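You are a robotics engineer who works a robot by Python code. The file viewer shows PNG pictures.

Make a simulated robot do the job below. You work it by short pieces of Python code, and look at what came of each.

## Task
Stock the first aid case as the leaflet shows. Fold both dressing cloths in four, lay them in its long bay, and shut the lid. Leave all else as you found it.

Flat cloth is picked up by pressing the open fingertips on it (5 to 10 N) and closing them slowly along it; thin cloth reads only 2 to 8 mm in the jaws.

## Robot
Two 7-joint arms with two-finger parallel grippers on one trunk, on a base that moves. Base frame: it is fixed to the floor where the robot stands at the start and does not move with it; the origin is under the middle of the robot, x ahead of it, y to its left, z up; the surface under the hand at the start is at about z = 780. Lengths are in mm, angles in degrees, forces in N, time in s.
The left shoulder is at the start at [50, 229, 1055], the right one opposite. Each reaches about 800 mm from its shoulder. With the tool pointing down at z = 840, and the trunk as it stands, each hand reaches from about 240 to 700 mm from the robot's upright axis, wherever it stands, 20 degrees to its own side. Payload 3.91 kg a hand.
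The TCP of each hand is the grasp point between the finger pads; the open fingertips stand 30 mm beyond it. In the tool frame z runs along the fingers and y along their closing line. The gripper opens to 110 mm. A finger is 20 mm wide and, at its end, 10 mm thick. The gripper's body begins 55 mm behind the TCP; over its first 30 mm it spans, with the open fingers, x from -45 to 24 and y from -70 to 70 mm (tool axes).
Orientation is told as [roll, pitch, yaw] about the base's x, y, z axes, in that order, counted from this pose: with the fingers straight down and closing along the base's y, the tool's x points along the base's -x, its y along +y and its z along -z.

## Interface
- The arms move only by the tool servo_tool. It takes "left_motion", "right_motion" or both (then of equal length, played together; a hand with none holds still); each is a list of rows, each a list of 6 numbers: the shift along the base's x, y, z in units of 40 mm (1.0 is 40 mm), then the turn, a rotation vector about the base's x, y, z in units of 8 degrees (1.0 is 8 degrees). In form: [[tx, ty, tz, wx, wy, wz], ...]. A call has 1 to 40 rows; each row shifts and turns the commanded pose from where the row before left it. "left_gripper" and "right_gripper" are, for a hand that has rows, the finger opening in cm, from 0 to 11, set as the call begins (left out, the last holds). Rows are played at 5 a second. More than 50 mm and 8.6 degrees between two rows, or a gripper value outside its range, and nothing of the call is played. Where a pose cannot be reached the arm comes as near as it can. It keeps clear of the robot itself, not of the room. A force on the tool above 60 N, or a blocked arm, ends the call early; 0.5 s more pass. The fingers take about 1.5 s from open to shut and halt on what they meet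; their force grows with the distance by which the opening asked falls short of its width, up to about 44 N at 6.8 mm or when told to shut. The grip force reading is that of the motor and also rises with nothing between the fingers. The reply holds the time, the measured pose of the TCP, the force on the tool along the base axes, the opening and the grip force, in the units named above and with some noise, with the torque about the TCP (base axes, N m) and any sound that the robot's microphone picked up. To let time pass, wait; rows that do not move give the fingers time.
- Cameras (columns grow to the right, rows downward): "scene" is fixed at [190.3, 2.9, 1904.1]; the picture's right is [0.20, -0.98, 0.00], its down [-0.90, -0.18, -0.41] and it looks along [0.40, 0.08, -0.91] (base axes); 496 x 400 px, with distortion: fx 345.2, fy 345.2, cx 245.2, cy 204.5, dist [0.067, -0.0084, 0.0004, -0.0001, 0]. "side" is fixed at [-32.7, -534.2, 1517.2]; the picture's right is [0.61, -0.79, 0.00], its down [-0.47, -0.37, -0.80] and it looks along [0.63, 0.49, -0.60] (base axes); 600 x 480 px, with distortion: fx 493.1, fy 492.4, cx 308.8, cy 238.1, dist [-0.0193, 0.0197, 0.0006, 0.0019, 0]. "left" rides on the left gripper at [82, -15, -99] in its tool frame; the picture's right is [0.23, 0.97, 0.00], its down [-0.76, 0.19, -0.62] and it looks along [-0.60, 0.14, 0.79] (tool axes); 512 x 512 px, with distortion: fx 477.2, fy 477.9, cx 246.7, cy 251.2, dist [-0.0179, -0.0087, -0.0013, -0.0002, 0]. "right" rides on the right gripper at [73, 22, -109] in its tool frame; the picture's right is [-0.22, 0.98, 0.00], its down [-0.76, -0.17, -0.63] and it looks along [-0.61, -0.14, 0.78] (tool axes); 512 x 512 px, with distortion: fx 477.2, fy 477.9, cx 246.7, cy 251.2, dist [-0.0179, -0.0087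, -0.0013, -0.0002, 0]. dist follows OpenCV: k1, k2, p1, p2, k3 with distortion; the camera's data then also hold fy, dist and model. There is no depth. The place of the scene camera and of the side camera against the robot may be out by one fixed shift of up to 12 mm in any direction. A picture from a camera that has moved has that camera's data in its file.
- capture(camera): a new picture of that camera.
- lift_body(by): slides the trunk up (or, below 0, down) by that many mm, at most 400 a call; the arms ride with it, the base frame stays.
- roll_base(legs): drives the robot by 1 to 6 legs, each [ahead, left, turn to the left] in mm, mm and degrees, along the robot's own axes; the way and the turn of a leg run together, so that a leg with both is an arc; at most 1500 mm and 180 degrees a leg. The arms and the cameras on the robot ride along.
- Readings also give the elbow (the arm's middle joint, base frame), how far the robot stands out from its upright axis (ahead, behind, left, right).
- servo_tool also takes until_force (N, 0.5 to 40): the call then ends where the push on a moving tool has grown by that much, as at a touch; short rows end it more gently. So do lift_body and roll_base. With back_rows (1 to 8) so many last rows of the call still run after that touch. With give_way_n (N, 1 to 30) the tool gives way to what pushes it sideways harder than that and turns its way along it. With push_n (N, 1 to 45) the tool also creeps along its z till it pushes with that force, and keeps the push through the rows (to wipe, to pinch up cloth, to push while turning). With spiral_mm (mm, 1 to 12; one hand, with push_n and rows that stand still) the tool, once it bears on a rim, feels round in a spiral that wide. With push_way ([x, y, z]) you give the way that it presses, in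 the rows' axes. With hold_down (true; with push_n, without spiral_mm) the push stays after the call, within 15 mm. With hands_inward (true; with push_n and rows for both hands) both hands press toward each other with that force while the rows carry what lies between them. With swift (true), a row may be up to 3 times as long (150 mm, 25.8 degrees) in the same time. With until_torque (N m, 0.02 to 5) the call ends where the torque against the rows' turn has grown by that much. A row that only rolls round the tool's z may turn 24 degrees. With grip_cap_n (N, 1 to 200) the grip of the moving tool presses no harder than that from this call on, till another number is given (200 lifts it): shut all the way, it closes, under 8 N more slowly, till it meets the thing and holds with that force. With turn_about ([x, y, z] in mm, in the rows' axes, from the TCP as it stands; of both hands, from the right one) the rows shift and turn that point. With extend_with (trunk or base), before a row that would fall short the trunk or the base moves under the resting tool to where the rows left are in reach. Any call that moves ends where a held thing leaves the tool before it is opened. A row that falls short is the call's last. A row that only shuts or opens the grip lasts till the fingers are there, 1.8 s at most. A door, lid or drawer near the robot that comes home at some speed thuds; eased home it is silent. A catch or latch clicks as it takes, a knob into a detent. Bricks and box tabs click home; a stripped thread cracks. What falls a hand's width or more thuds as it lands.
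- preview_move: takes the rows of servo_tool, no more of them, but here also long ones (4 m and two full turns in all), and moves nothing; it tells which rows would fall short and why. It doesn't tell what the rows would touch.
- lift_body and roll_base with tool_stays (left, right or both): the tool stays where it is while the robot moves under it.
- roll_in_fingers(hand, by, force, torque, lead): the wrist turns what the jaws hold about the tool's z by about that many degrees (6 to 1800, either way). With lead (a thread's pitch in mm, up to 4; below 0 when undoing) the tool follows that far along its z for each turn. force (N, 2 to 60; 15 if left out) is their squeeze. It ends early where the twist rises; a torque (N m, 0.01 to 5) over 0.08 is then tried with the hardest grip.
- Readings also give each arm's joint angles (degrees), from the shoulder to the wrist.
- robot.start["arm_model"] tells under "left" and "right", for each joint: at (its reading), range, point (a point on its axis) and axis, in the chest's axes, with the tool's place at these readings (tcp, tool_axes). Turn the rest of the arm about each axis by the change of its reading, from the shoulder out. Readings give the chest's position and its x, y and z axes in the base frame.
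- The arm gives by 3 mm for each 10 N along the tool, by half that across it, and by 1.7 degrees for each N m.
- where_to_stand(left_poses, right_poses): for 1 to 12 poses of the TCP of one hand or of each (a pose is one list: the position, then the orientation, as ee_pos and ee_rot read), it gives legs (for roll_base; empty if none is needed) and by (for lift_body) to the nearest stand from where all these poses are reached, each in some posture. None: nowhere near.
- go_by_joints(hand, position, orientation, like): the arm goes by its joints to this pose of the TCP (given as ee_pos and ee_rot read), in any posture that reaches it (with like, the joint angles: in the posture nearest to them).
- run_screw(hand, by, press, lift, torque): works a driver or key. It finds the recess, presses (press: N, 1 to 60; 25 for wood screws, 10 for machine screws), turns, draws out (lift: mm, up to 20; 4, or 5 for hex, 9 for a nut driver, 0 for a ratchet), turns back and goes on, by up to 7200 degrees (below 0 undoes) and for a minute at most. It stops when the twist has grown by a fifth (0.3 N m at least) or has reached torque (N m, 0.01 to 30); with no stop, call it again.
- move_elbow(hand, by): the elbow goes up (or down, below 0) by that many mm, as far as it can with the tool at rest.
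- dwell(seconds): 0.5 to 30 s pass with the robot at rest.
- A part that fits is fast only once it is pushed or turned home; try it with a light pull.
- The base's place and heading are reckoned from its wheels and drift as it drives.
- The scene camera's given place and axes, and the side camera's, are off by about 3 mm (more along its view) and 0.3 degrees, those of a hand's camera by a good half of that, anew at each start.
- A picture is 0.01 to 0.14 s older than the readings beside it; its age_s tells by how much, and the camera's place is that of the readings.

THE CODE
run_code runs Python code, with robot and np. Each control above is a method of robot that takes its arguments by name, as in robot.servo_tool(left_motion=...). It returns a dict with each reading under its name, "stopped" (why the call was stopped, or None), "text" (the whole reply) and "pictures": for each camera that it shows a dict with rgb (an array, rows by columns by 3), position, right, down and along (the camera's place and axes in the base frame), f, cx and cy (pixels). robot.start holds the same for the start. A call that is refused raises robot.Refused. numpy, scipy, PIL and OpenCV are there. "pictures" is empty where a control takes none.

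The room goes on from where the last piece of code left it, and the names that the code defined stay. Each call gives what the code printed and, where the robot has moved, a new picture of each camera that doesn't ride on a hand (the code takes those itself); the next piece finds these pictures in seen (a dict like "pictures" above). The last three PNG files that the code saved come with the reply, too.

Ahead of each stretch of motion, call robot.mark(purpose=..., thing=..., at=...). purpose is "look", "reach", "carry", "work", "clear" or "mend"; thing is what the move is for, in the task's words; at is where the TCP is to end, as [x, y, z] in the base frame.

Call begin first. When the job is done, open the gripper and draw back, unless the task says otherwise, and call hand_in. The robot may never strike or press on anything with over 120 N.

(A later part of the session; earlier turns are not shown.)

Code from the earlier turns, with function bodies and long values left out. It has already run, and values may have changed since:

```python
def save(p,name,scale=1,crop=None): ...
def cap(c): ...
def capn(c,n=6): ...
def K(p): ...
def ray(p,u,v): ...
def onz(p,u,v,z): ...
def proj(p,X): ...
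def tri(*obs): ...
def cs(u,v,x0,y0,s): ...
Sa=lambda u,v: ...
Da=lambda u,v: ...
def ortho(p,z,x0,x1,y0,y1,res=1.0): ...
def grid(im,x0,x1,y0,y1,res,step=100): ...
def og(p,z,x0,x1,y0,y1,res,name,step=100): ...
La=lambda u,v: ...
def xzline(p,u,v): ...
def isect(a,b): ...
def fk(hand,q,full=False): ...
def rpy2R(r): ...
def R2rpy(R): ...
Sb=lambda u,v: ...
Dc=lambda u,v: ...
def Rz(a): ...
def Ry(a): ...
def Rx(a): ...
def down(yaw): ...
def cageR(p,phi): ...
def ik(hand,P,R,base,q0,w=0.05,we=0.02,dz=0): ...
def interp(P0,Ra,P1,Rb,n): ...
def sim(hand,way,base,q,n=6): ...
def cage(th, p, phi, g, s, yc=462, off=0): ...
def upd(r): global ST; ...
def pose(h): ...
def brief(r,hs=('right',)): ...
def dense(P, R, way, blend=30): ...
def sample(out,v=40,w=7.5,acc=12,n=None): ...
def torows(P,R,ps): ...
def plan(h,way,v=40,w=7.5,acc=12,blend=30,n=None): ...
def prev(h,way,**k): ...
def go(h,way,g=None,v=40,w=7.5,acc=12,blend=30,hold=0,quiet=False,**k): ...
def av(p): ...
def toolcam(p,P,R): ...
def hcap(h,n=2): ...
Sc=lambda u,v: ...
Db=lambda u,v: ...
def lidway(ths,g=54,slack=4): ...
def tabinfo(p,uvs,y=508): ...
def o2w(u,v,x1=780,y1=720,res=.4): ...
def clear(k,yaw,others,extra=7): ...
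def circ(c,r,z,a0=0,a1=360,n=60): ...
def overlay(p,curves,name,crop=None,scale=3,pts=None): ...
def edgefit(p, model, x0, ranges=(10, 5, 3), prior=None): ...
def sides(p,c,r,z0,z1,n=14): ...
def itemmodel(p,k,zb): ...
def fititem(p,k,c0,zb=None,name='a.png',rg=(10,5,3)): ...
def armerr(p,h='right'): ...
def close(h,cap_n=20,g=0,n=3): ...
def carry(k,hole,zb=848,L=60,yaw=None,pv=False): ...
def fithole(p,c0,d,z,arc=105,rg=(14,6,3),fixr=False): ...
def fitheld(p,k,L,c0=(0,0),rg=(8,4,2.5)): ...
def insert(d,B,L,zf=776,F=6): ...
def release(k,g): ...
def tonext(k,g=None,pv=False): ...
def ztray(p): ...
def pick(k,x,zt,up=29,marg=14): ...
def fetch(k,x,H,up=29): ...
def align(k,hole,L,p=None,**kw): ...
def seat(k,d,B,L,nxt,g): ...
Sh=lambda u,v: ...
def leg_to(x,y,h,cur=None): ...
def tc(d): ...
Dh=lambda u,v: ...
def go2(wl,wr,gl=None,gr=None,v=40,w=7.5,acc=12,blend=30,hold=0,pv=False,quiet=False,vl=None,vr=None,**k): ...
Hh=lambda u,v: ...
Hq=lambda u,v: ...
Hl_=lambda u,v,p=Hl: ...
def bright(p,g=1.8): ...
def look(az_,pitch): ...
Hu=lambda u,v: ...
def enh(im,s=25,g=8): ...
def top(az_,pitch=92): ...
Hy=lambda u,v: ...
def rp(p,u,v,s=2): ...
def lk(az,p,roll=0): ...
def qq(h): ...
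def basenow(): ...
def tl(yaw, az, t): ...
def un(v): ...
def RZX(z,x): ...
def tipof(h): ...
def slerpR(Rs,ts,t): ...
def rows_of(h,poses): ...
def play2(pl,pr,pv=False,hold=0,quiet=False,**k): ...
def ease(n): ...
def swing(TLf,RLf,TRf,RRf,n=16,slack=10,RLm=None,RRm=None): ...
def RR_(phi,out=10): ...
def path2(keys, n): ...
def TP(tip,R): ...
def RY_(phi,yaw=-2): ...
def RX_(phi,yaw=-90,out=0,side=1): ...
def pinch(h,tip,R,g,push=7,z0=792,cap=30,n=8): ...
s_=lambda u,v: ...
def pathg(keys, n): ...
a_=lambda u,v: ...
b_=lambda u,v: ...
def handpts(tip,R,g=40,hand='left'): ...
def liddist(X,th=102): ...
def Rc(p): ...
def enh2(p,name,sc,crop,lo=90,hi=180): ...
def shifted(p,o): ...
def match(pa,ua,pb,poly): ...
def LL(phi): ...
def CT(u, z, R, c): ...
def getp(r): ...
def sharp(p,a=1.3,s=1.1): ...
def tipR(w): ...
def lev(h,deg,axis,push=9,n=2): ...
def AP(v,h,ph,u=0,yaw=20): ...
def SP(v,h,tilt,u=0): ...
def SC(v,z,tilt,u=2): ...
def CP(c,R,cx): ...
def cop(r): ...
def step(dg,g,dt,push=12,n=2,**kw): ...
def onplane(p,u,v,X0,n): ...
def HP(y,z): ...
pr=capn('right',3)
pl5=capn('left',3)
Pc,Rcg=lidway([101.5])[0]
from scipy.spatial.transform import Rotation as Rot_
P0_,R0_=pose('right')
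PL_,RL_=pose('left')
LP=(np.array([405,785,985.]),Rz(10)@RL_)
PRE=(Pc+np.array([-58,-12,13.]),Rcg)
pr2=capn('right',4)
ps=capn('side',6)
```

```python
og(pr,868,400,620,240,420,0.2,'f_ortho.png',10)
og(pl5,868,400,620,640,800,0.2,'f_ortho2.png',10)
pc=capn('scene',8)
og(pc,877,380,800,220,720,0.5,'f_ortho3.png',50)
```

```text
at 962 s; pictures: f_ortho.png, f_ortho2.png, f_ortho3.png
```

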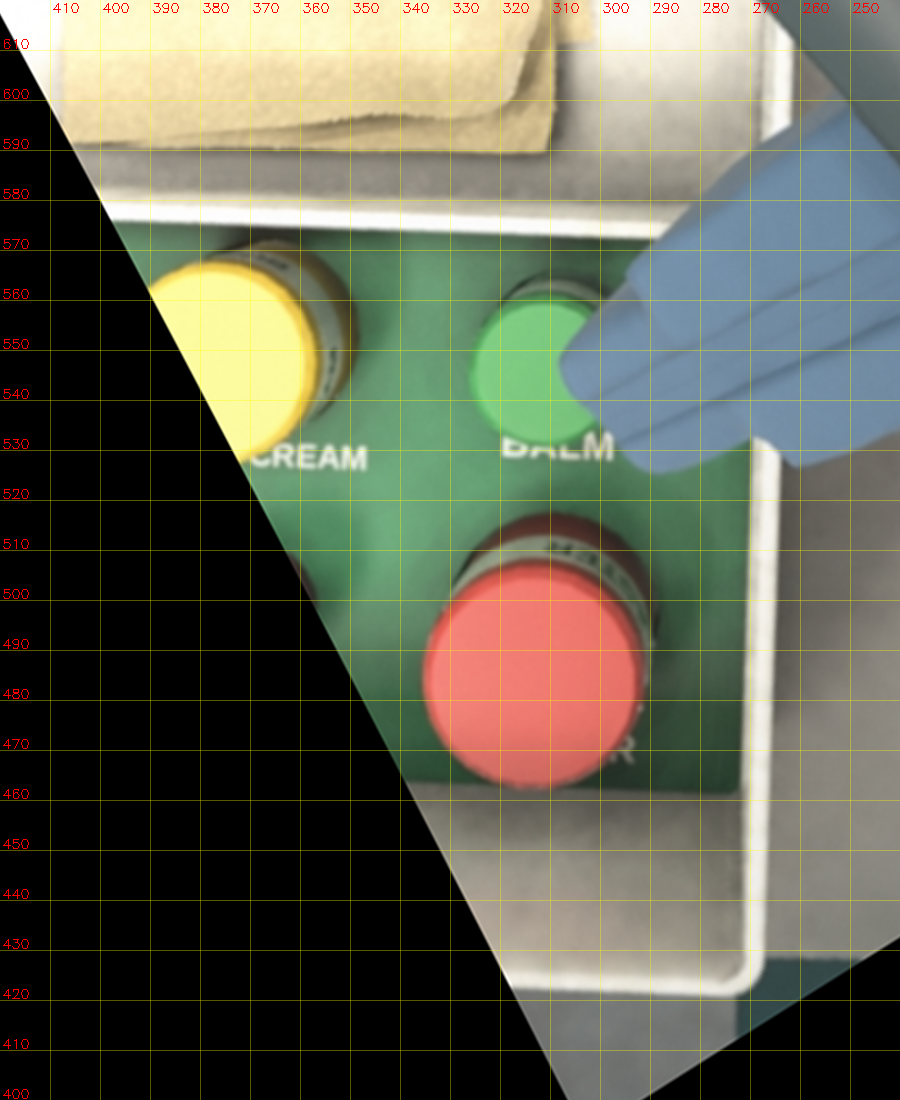

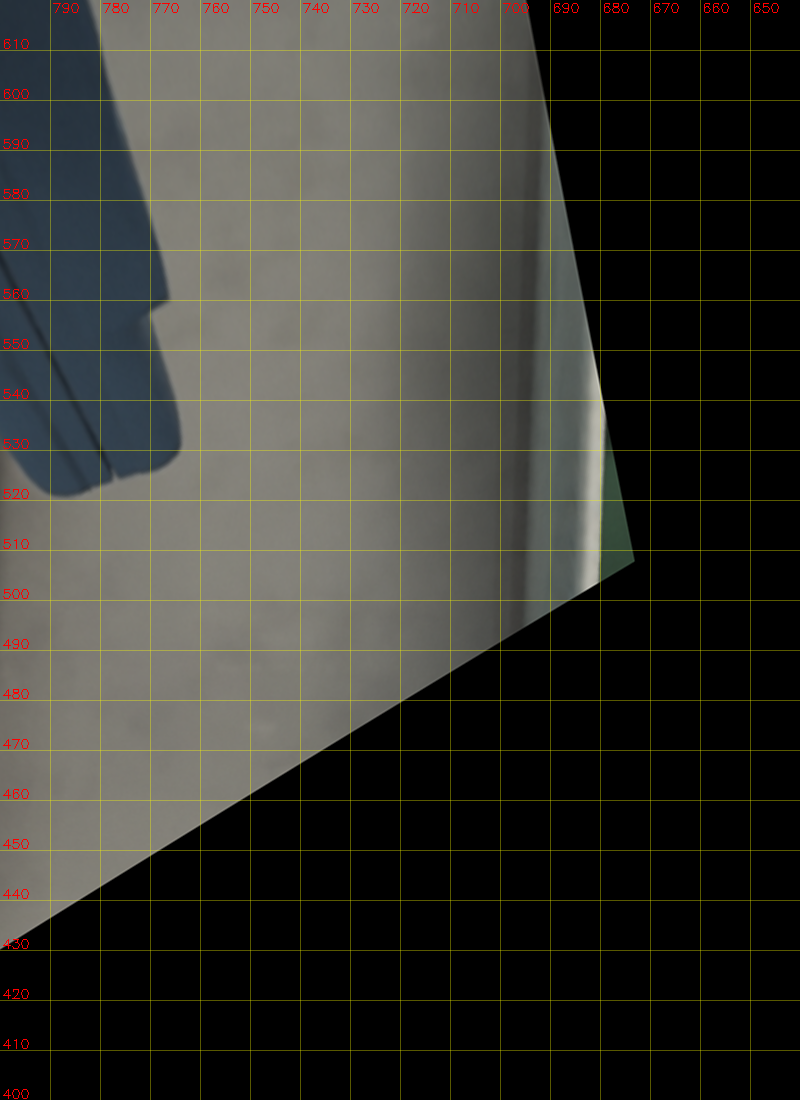

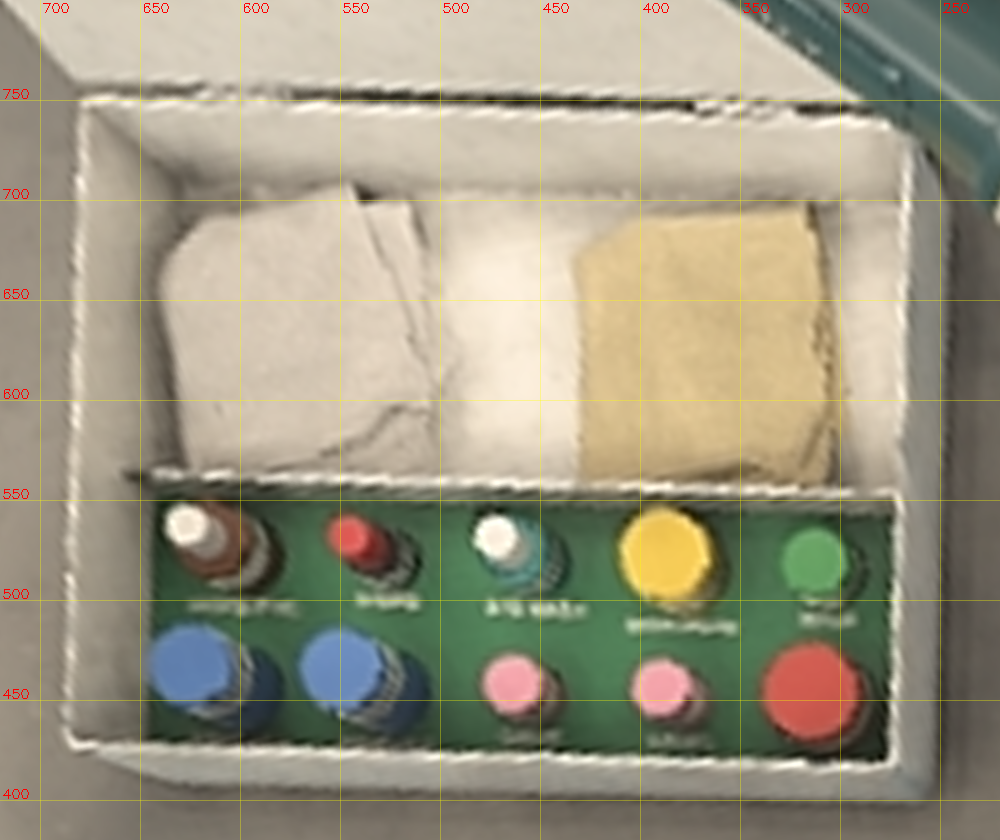

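```python
T1=cage(102.8,35,55,56,56,484); T1=(T1[0]-6*av(35),T1[1])
print(np.round(T1[0],1))
pv=prev('right',[T1],v=16)
if 'every row' in pv['text']:
    robot.mark(purpose='reach',thing='lid of the first aid case',at=list(map(float,T1[0])))
    r=go('right',[T1],v=16)
    pr3=capn('right',4); save(pr3,'e_right.png',2)
```

```text
[ 803.5  459.4 1194.6]
5 every row is in reach
t=963.2 stop=None | right [ 803.1  459.6 1194.2] [ 68.2  28.3 -40. ] F[-1.5 -1.2  3.2] gap 96.3 grip 0.1 q[112  32 -91  55 -62  40 -79]
   right joints allow a turn about the tool's z of: [280.0, -90.0]
   stops so far: 1
at 963 s; pictures: scene, side, e_right.png
```

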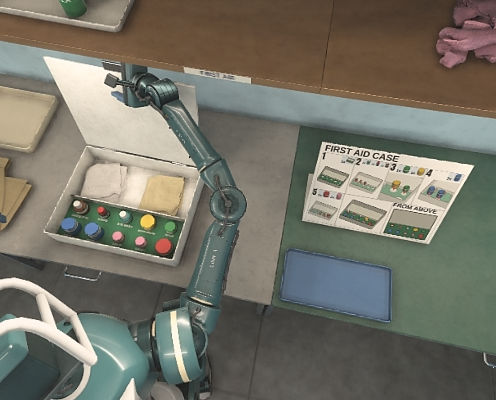

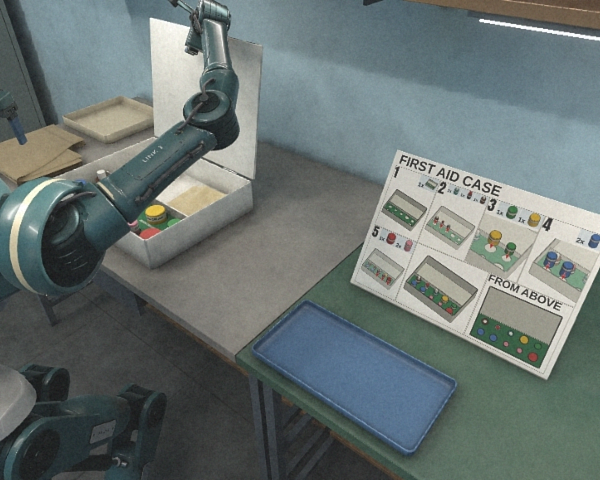

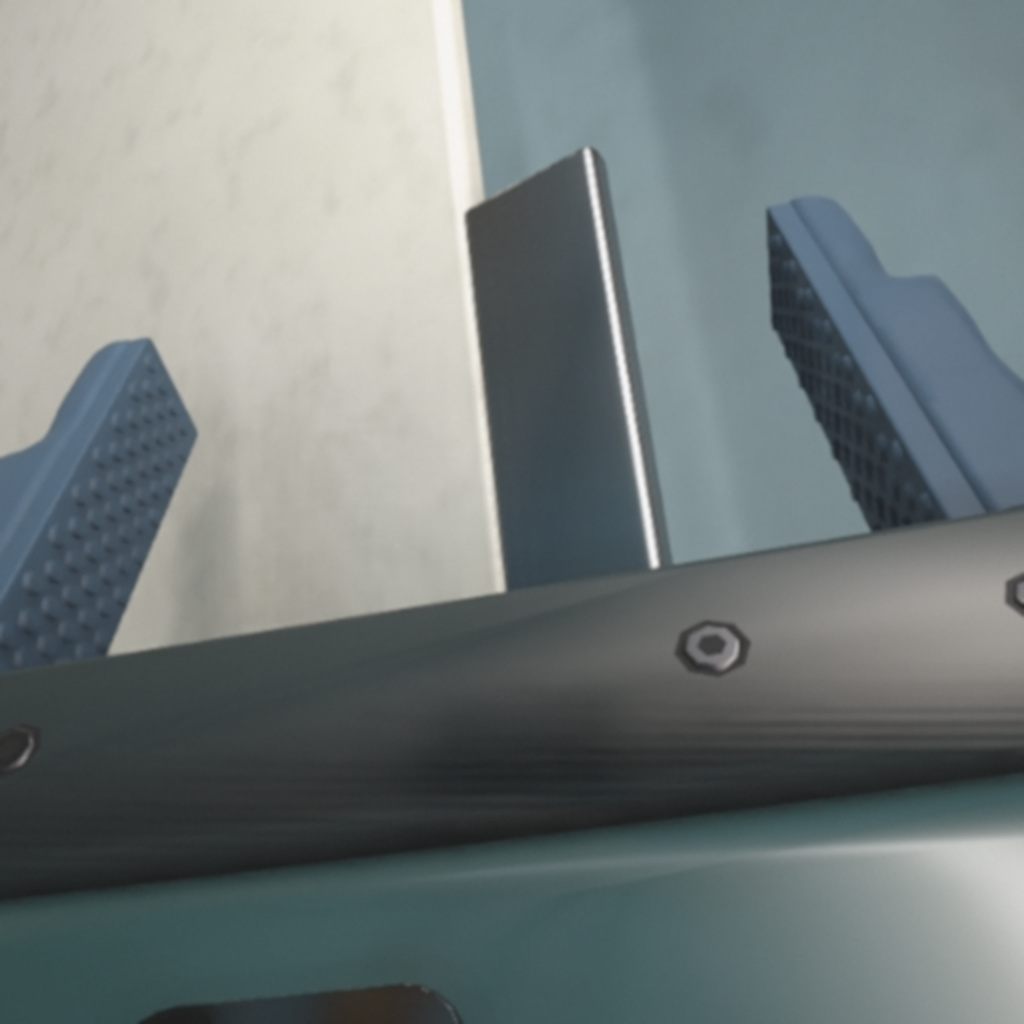

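```python
Et,res=tri((pr2,353,117.5),(pr3,294.5,75));print('tab top left',Et,res)
Eb,res=tri((pr2,304,138.5),(pr3,234,107));print('tab base left',Eb,res)
tp_=tipof('right');n35=np.array([np.sin(np.radians(35)),0,np.cos(np.radians(35))])
print('tip',tp_,'n',(Et-tp_)@n35,'a',(Et-tp_)@av(35), 'R',np.hypot(Et[0]-748,Et[2]-867),'th',np.degrees(np.arctan2(Et[2]-867,748-Et[0])))
for z_ in (Et[2],):
    print(onz(pr3,328,282,z_))
```

```text
tab top left [ 824.4  506.1 1207.3] [0.2, 0.2]
tab base left [ 820.8  506.8 1183.4] [0.2, 0.2]
tip [ 817.   484.3 1184.4] n 23.0406115969438 a -7.097114602199692 R 348.79631772047946 th 102.64592762117213
[ 822.9  439.4 1207.3]
at 963 s; pictures: none, as the robot has not moved
```

```python
def shutpose(th,g=54):
    if th>=50:
        P_,R_=lidway([th],g)[0]
        return (P_-np.interp(th,[75,90],[0,2.5])*R_[:,1],R_)
    return cage(th,np.interp(th,[0,50],[45,42]),np.interp(th,[0,50],[20,36]),g,np.interp(th,[0,50],[25,32]),np.interp(th,[0,50],[472,474]))
def rows_through(h,poses):
    P_,R_=pose(h);out=[]
    for P1,R1 in poses:
        out.append(list((np.array(P1)-P_)/40)+list(np.degrees(Rot_.from_matrix(R1@R_.T).as_rotvec())/8));P_,R_=np.array(P1),R1
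    return [[float(a) for a in r_] for r_ in out]
A0=(T1[0]-3*n35,T1[1])
ths=[101.5,100,98,95.5,93,90.5,88,85,82,78.5,75,71,67,63,59,55,51,47,43,39,35,31,27,23,19,15.5,12.5,10,8]
ps1=[(T1[0]-1*n35,T1[1]),(T1[0]-2*n35,T1[1]),A0,A0]+[shutpose(t) for t in ths]
rows1=rows_through('right',ps1);print(len(rows1),np.round(np.array(rows1)[:8]*[40,40,40,8,8,8],1))
pv=robot.preview_move(right_motion=rows1);print(pv['text'])
for g_ in (54,80):
    END=cage(0,45,20,g_,25,472,off=7)
    tail=[shutpose(t) for t in (100,90,80,70,60,50)]+[shutpose(t,g_) for t in (40,30,20,10,0)]+[END,(END[0]-20*av(45),END[1]),(END[0]-40*av(45),END[1])]
    pv=robot.preview_move(right_motion=rows_through('right',tail));print(g_,pv['text'])
```

```text
33 [[ -0.2  -0.2  -0.4  -0.2  -0.2  -0.5]
 [ -0.6   0.   -0.8   0.    0.    0. ]
 [ -0.6   0.   -0.8   0.    0.    0. ]
 [  0.    0.    0.    0.    0.    0. ]
 [ -1.2   0.    0.8   0.    0.    0. ]
 [ -7.7   0.    0.9   0.    0.    0. ]
 [-10.4   0.2   0.9  -0.5   0.3  -0.7]
 [-13.    0.3   0.4  -0.6   0.4  -0.8]]
every row is in reach
54 every row is in reach
80 every row is in reach
at 963 s; pictures: scene, side
```

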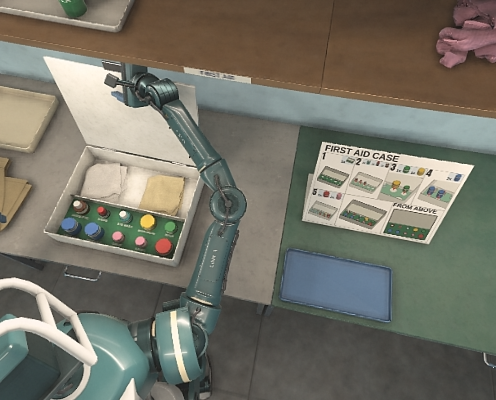

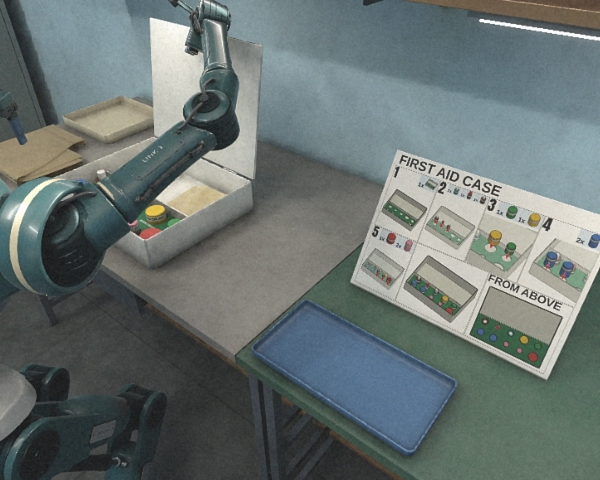

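```python
ths=[101,99.5,97.5,95.3,93,90.7,88.4,86,83.5,81.3,80]
ps1=[(T1[0]-1*n35,T1[1]),(T1[0]-2*n35,T1[1]),A0,A0]+[shutpose(t) for t in ths]
rows1=rows_through('right',ps1)
robot.mark(purpose='work',thing='lid of the first aid case',at=list(map(float,shutpose(0)[0])))
r=upd(robot.servo_tool(right_motion=rows1,right_gripper=5.4)); brief(r,('right',)); print(r['text'][-400:])
pr4=capn('right',3); save(pr4,'e_right.png',2)
```

```text
t=966.6 stop=None | right [ 690.4  460.1 1199.3] [ 62.   26.6 -49.9] F[-1.9 -0.7  3.5] gap 53.7 grip 0.3 q[ 131   39 -109   87  -84   38  -34]
   right joints allow a turn about the tool's z of: [230.0, -130.0]
   stops so far: 1
8.6, 87.3, -83.5, 38.5, -34.2]
right_elbow: [470.9, 51.9, 1215.1]
right joints allow a turn about the tool's z of: [230.0, -130.0]
trunk travel left (down, up): [-274.0, 229.0]
robot x, y, heading: [79.4, 329.5, 24.2]
stands out: [660.0, 300.0, 540.0, 480.0]
chest position: [79.2, 326.7, 1054.5]
chest axes: [[0.9117, 0.4108, 0.0002], [-0.4108, 0.9117, -0.0001], [-0.0002, 0.0, 1.0]]
stops so far: 1
at 967 s; pictures: scene, side, e_right.png
```

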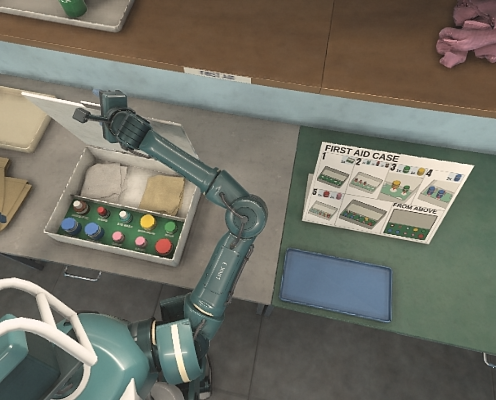

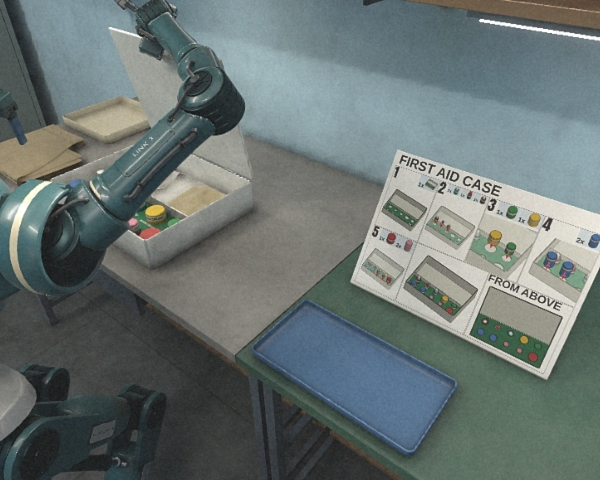

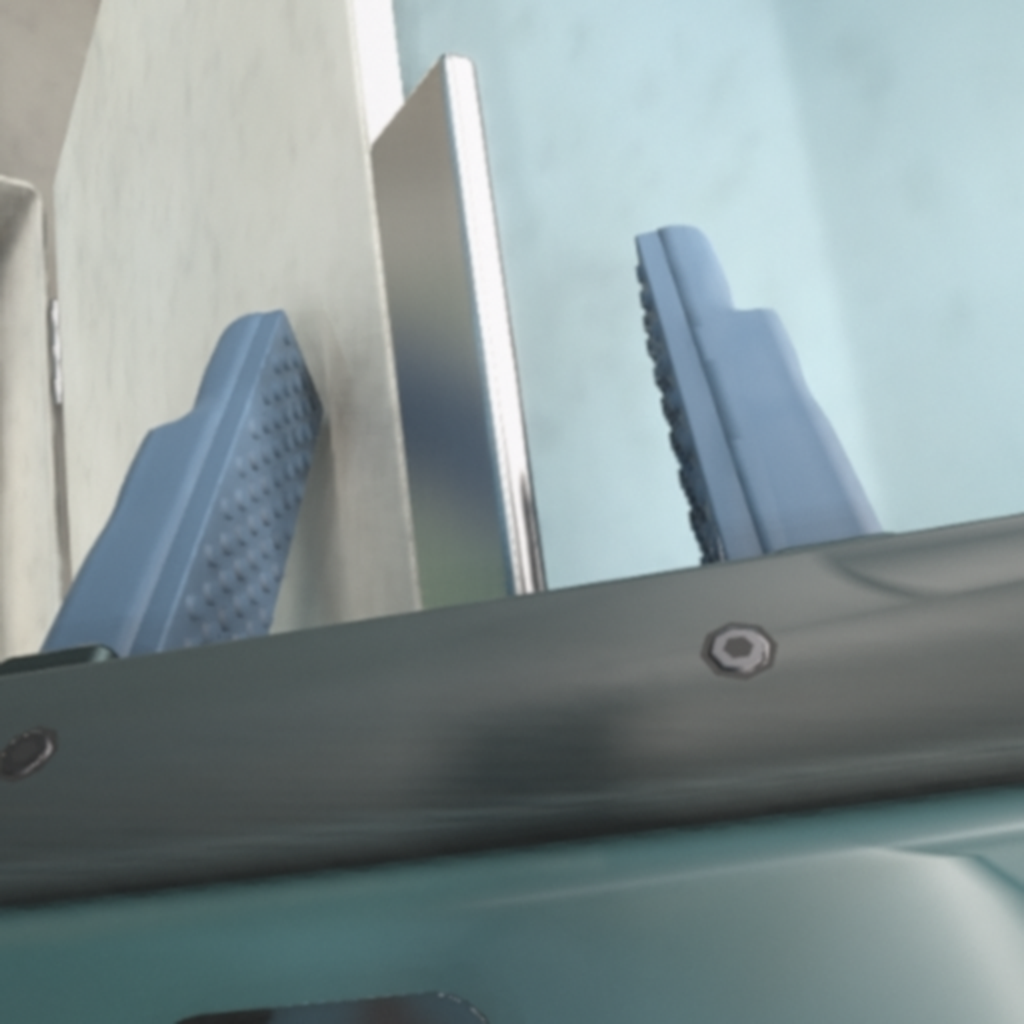

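```python
ths=[78.7,76,72.5,68.5,64.5,60.5,56.5,52.5,48.5,44.5,40.5,36.5,32.5,28.5,24.5,20.5,17,13.5,10.5,8,6,4.4,3.2,2.3,1.6,1.0,0.5,0]
ps2=[shutpose(t) for t in ths]+[cage(0,45,20,54,25,472,off=o) for o in (2,4,6,8)]
rows2=rows_through('right',ps2)
pv=robot.preview_move(right_motion=rows2);print(pv['text'])
if 'every row' in pv['text']:
    robot.mark(purpose='work',thing='lid of the first aid case',at=list(map(float,ps2[-1][0])))
    r=upd(robot.servo_tool(right_motion=rows2)); brief(r,('right',)); print(r['text'])
    pr5=capn('right',3); save(pr5,'e_right.png',2)
```

```text
every row is in reach
t=973.3 stop=None | right [407.1 461.6 885.3] [ 47.   13.9 -75.6] F[-1.9 -0.7  2.8] gap 53.7 grip 0.1 q[ 127   -2 -123  135 -123   75   72]
   right joints allow a turn about the tool's z of: [140.0, -120.0]
   stops so far: 1
time: 973.3
left_ee_pos: [404.8, 784.5, 984.7]
left_ee_rot: [-0.2, -6.7, 27.1]
left_force: [0.2, 0.2, -0.3]
left_torque: [-0.01, 0.05, -0.01]
left_finger_gap: 79.5
left_grip_force: 0.1
left_joint angles: [100.5, 54.7, -82.6, 97.4, 93.5, -100.2, 45.9]
left_elbow: [105.9, 854.8, 1092.9]
right_ee_pos: [407.1, 461.6, 885.3]
right_ee_rot: [47.0, 13.9, -75.6]
right_force: [-1.9, -0.7, 2.8]
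right_torque: [-0.07, 0.06, -0.02]
right_finger_gap: 53.7
right_grip_force: 0.1
right_joint angles: [127.3, -2.5, -122.9, 135.3, -123.4, 75.4, 72.2]
right_elbow: [437.2, 269.0, 1234.0]
right joints allow a turn about the tool's z of: [140.0, -120.0]
trunk travel left (down, up): [-274.0, 229.0]
robot x, y, heading: [79.4, 329.5, 24.2]
stands out: [520.0, 300.0, 540.0, 300.0]
chest position: [79.4, 326.6, 1055.3]
chest axes: [[0.9117, 0.4108, 0.0], [-0.4108, 0.9117, 0.0], [0.0, 0.0, 1.0]]
stops so far: 1
at 973 s; pictures: scene, side, e_right.png
```

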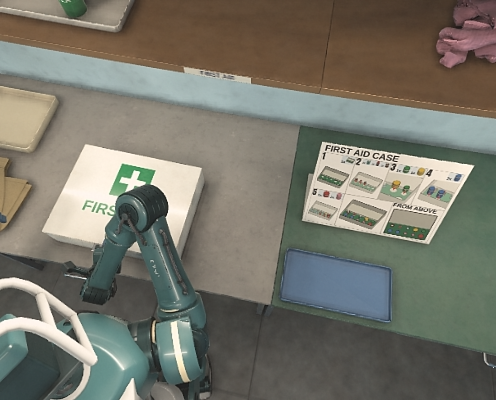

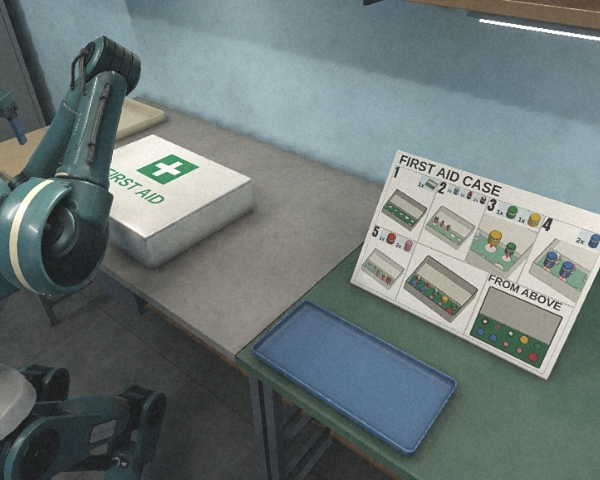

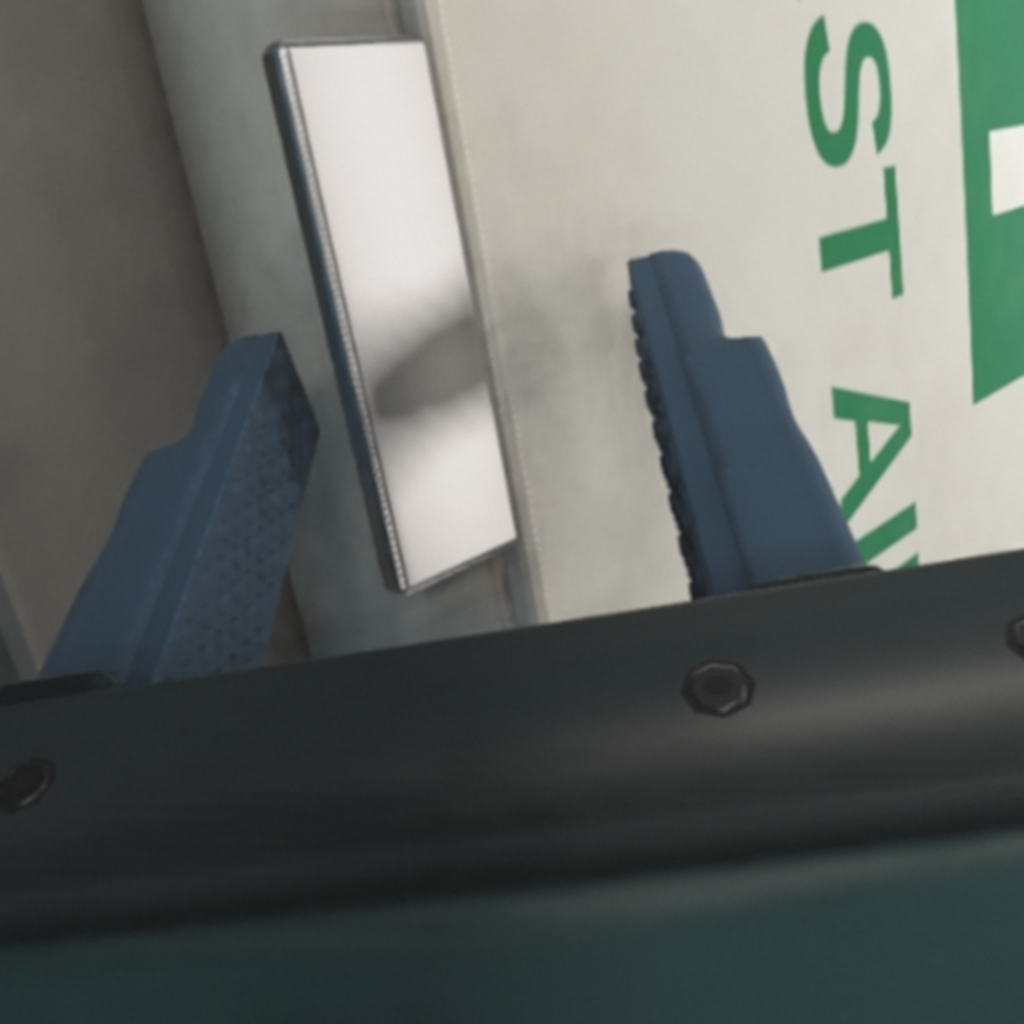

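```python
PE,RE=pose('right')
R3=tl(-45,30,25)
wayE=[(PE-36*av(45),RE,10),(PE-36*av(45)+np.array([25,-25,60.]),RE,30),(np.array([470,250,1010.]),R3)]
pv=prev('right',wayE,v=35)
q_=sim('right',[w_[:2] for w_ in wayE],basenow(),qq('right'))
P0_,R0_=PE,RE
for w_ in wayE:
    for p_,r_ in interp(P0_,R0_,w_[0],w_[1],4):
        X_=handpts(p_+30*r_[:,2],r_,54,'right')
        dT=np.sqrt(np.maximum(0,np.maximum(398-X_[:,0],X_[:,0]-425))**2+np.maximum(0,np.maximum(432-X_[:,1],X_[:,1]-510))**2+np.maximum(0,np.maximum(866-X_[:,2],X_[:,2]-871))**2).min()
        print(np.round(p_),liddist(X_)[1:],round(dT))
    P0_,R0_=w_[0],w_[1]
```

```text
12 right hand would fall short: row 6, 7, 8, 9, 10, 11 (row 6: joint 4 at its end (1 is at the shoulder); short by 18.0 mm and 4.0 degrees; another posture of the arm reaches the last pose; with extend_with the robot looks for a place from which the rows are in reach)
[382. 462. 911.] 0 [  90.    8.  -94.  137. -135.  114.   46.] elb [ 512.  242. 1051.] wr [ 255.  397. 1037.]
[407. 437. 971.] 0 [  95.   17.  -83.  140. -125.  114.   39.] elb [ 523.  196. 1083.] wr [ 280.  372. 1097.]
[ 470.  250. 1010.] 19.2 [108.  71. -73. 143. -83.  95. -38.] elb [ 440.  -76. 1098.] wr [ 400.  210. 1182.]
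[401. 462. 892.] (21, 843) 19
[394. 462. 898.] (27, 849) 17
[388. 462. 904.] (34, 856) 17
[382. 462. 911.] (40, 862) 20
[388. 455. 926.] (35, 877) 15
[394. 449. 941.] (37, 892) 23
[400. 443. 956.] (45, 907) 36
[407. 437. 971.] (56, 922) 51
[422. 390. 981.] (65, 933) 71
[438. 343. 990.] (76, 944) 111
[ 454.  297. 1000.] (87, 955) 162
[ 470.  250. 1010.] (100, 967) 204
at 973 s; pictures: scene, side
```

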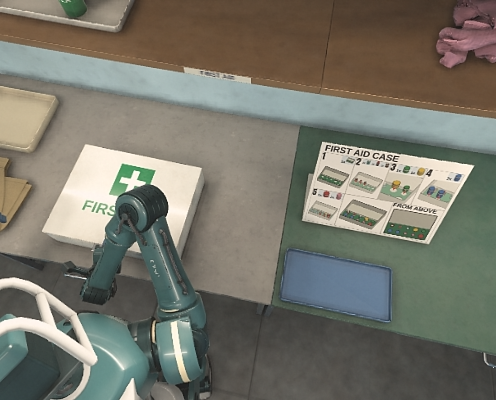

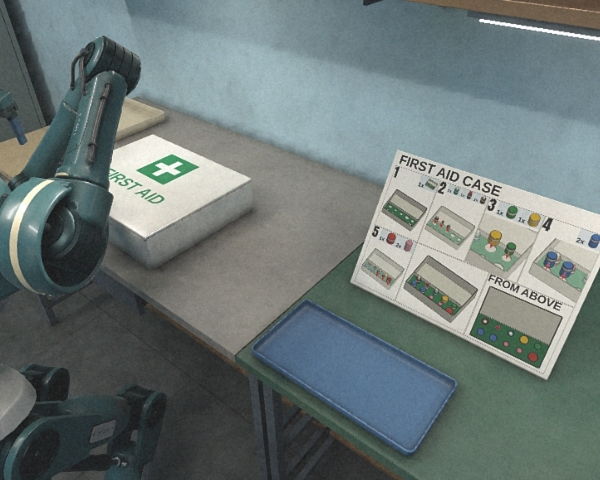

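```python
R3=tl(-35,20,12)
R2_=list(interp(PE,RE,PE,R3,5))[0][1]
wayE=[(PE-36*av(45),RE,10),(PE-36*av(45)+np.array([18,0,62.]),R2_,30),(np.array([520,260,1010.]),R3)]
pv=prev('right',wayE,v=35)
P0_,R0_=PE,RE;dm=[]
for w_ in wayE:
    for p_,r_ in interp(P0_,R0_,w_[0],w_[1],6):
        P_=p_; f_=np.array([[x,s*(27+t),z] for x in(-10,0,10) for s in(-1,1) for t in(0,10) for z in np.arange(-50,31,4)],float)@r_.T+p_
        dT=np.sqrt(np.maximum(0,np.maximum(398-f_[:,0],f_[:,0]-755))**2+np.maximum(0,np.maximum(866-f_[:,2],f_[:,2]-873))**2).min()
        dm.append(round(dT))
    P0_,R0_=w_[0],w_[1]
print(dm)
if 'every row' in pv['text'] and min(dm)>=5:
    robot.mark(purpose='clear',thing='lid of the first aid case',at=[520.,260.,1010.])
    r=go('right',wayE,v=35)
    ps=capn('side',8); save(ps,'g_side.png',2); save(ps,'g_side2.png',5,(40,110,270,280))
    pc=capn('scene',8); save(pc,'g_scene.png',2)
```

```text
13 every row is in reach
[7, 7, 7, 7, 9, 13, 12, 18, 24, 33, 42, 52, 59, 67, 75, 83, 91, 100]
t=976.5 stop=None | right [ 519.2  260.4 1010. ] [  9.9  -6.6 -35.5] F[-1.5 -0.6  1.7] gap 53.7 grip 0.1 q[ 143   59 -121  125  -71   84  -62]
   right joints allow a turn about the tool's z of: [240.0, -110.0]
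   stops so far: 1
at 976 s; pictures: scene, side, g_side.png, g_side2.png, g_scene.png
```

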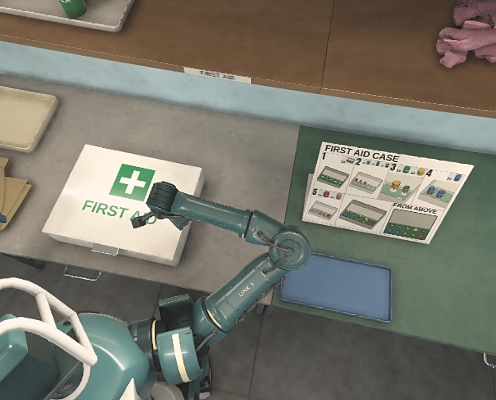

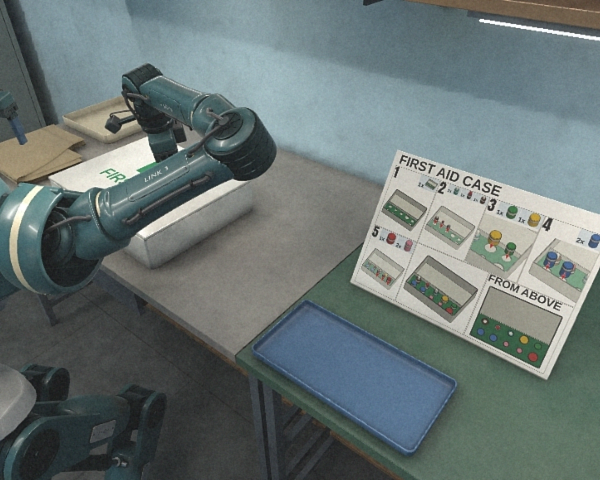

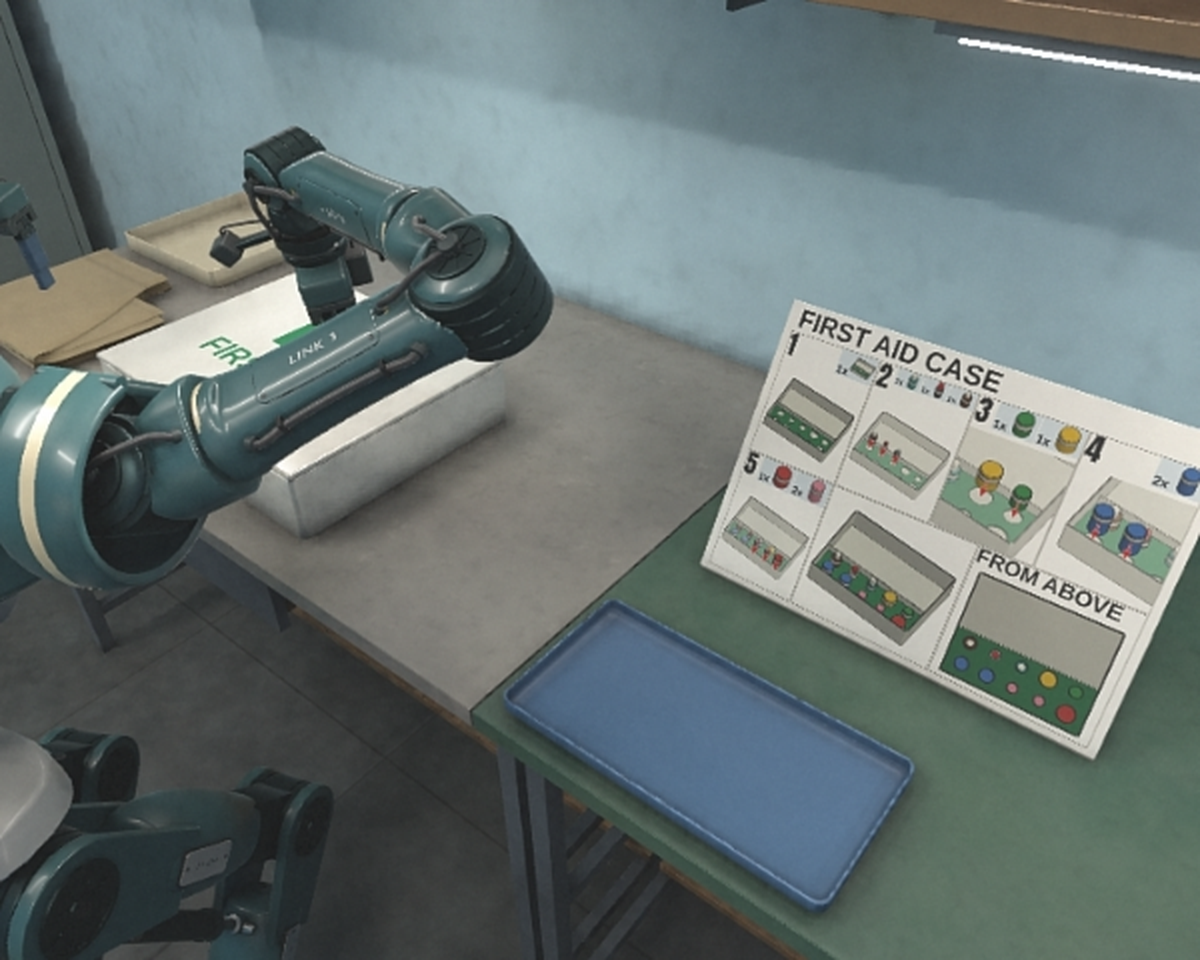

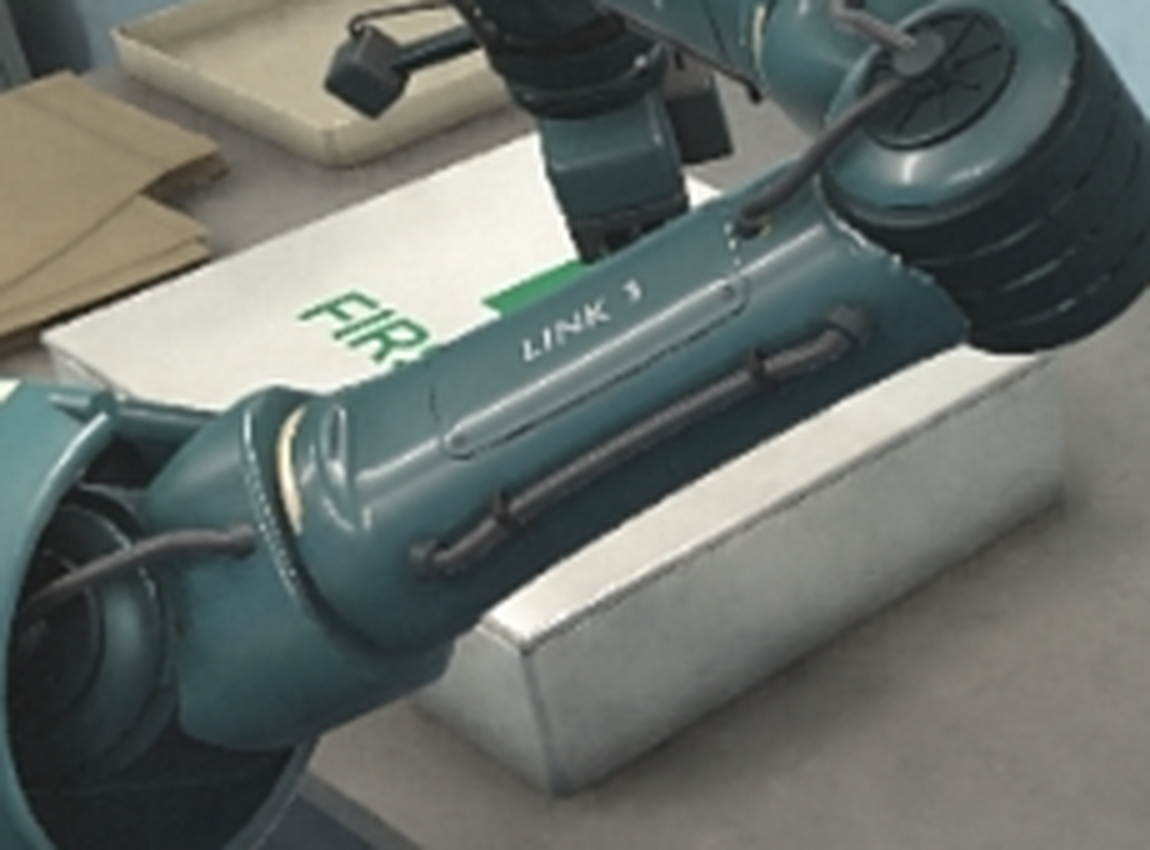

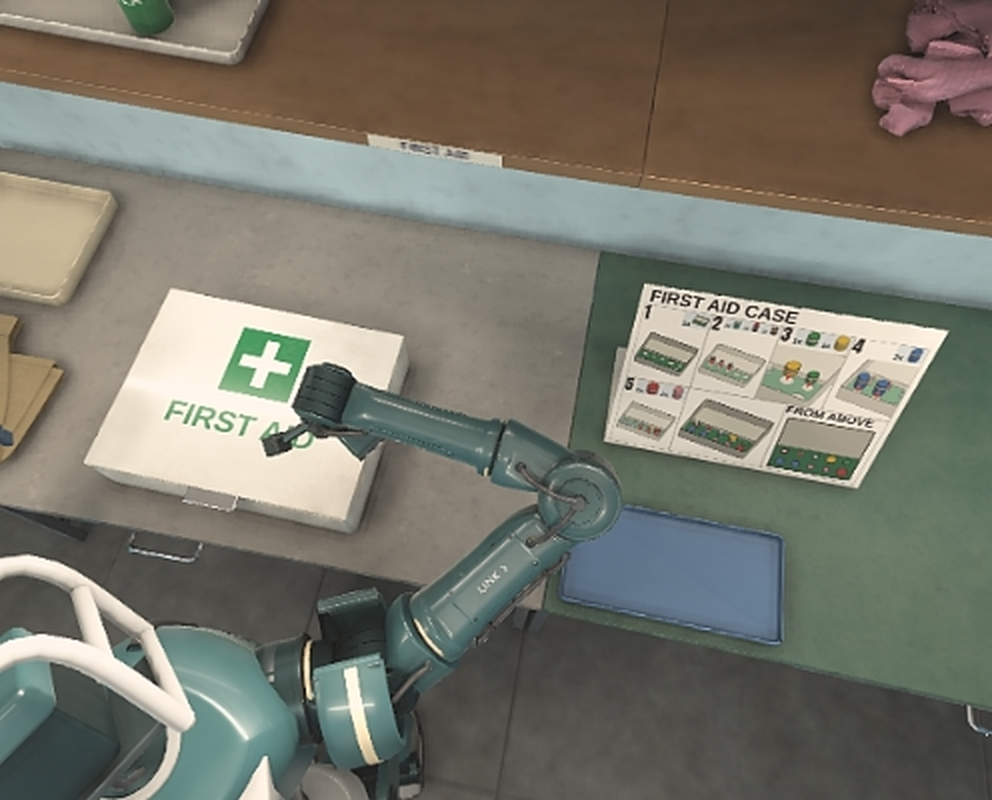

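```python
s0=robot.start['pictures']
for nm,p_ in (('scene',pc),('side',ps)):
    a_=s0[nm]['rgb'];b_=p_['rgb']
    ga=a_.mean(2);gb=b_.mean(2);gb=gb*np.median(ga)/np.median(gb)
    ov=np.clip(np.stack([ga,gb,gb],2),0,255).astype(np.uint8)
    save(np.concatenate([a_,ov],1),'h_%s.png'%nm,1.7)
```

```text
at 976 s; pictures: h_scene.png
```

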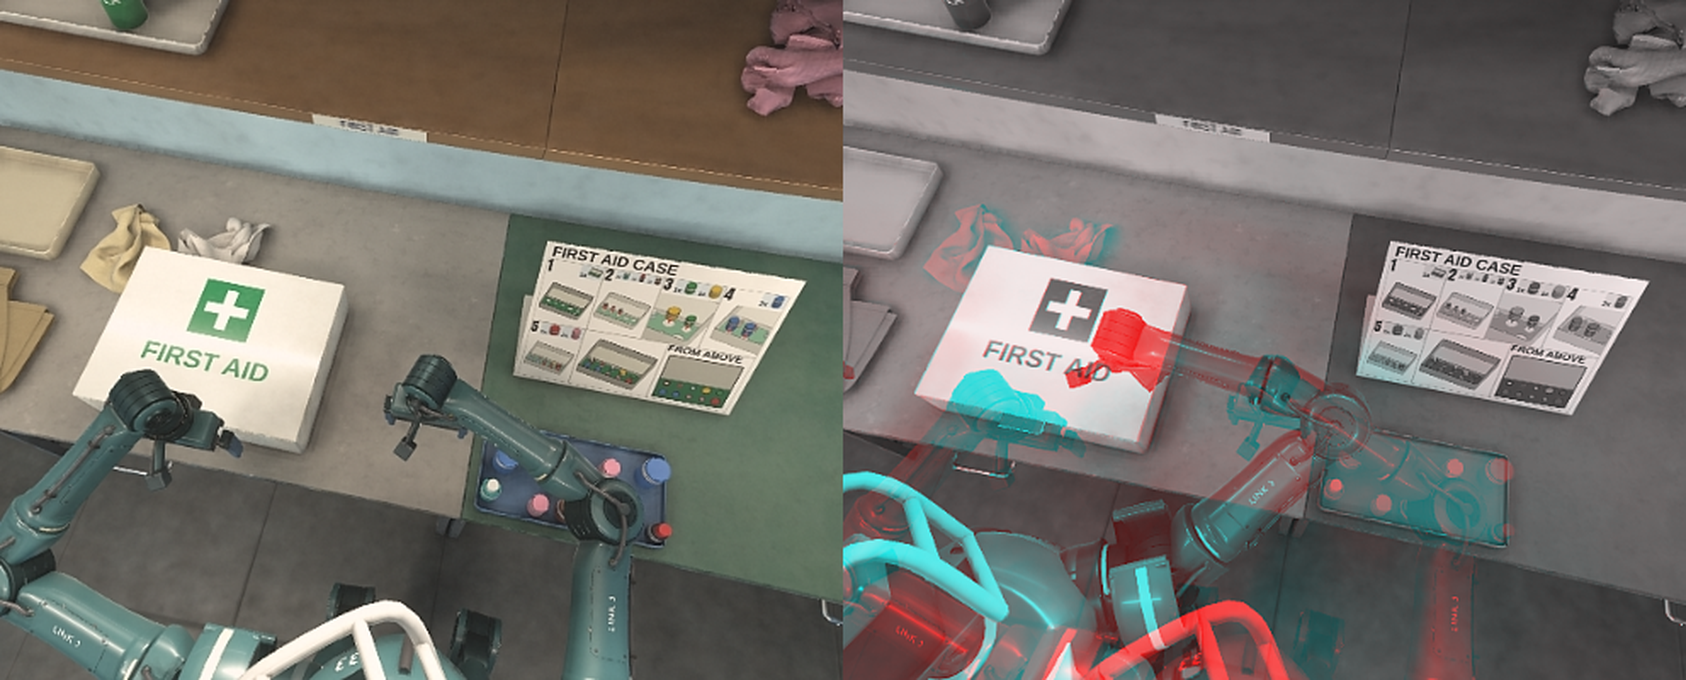

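Request:
hand_in()

```text
Handed in.
```

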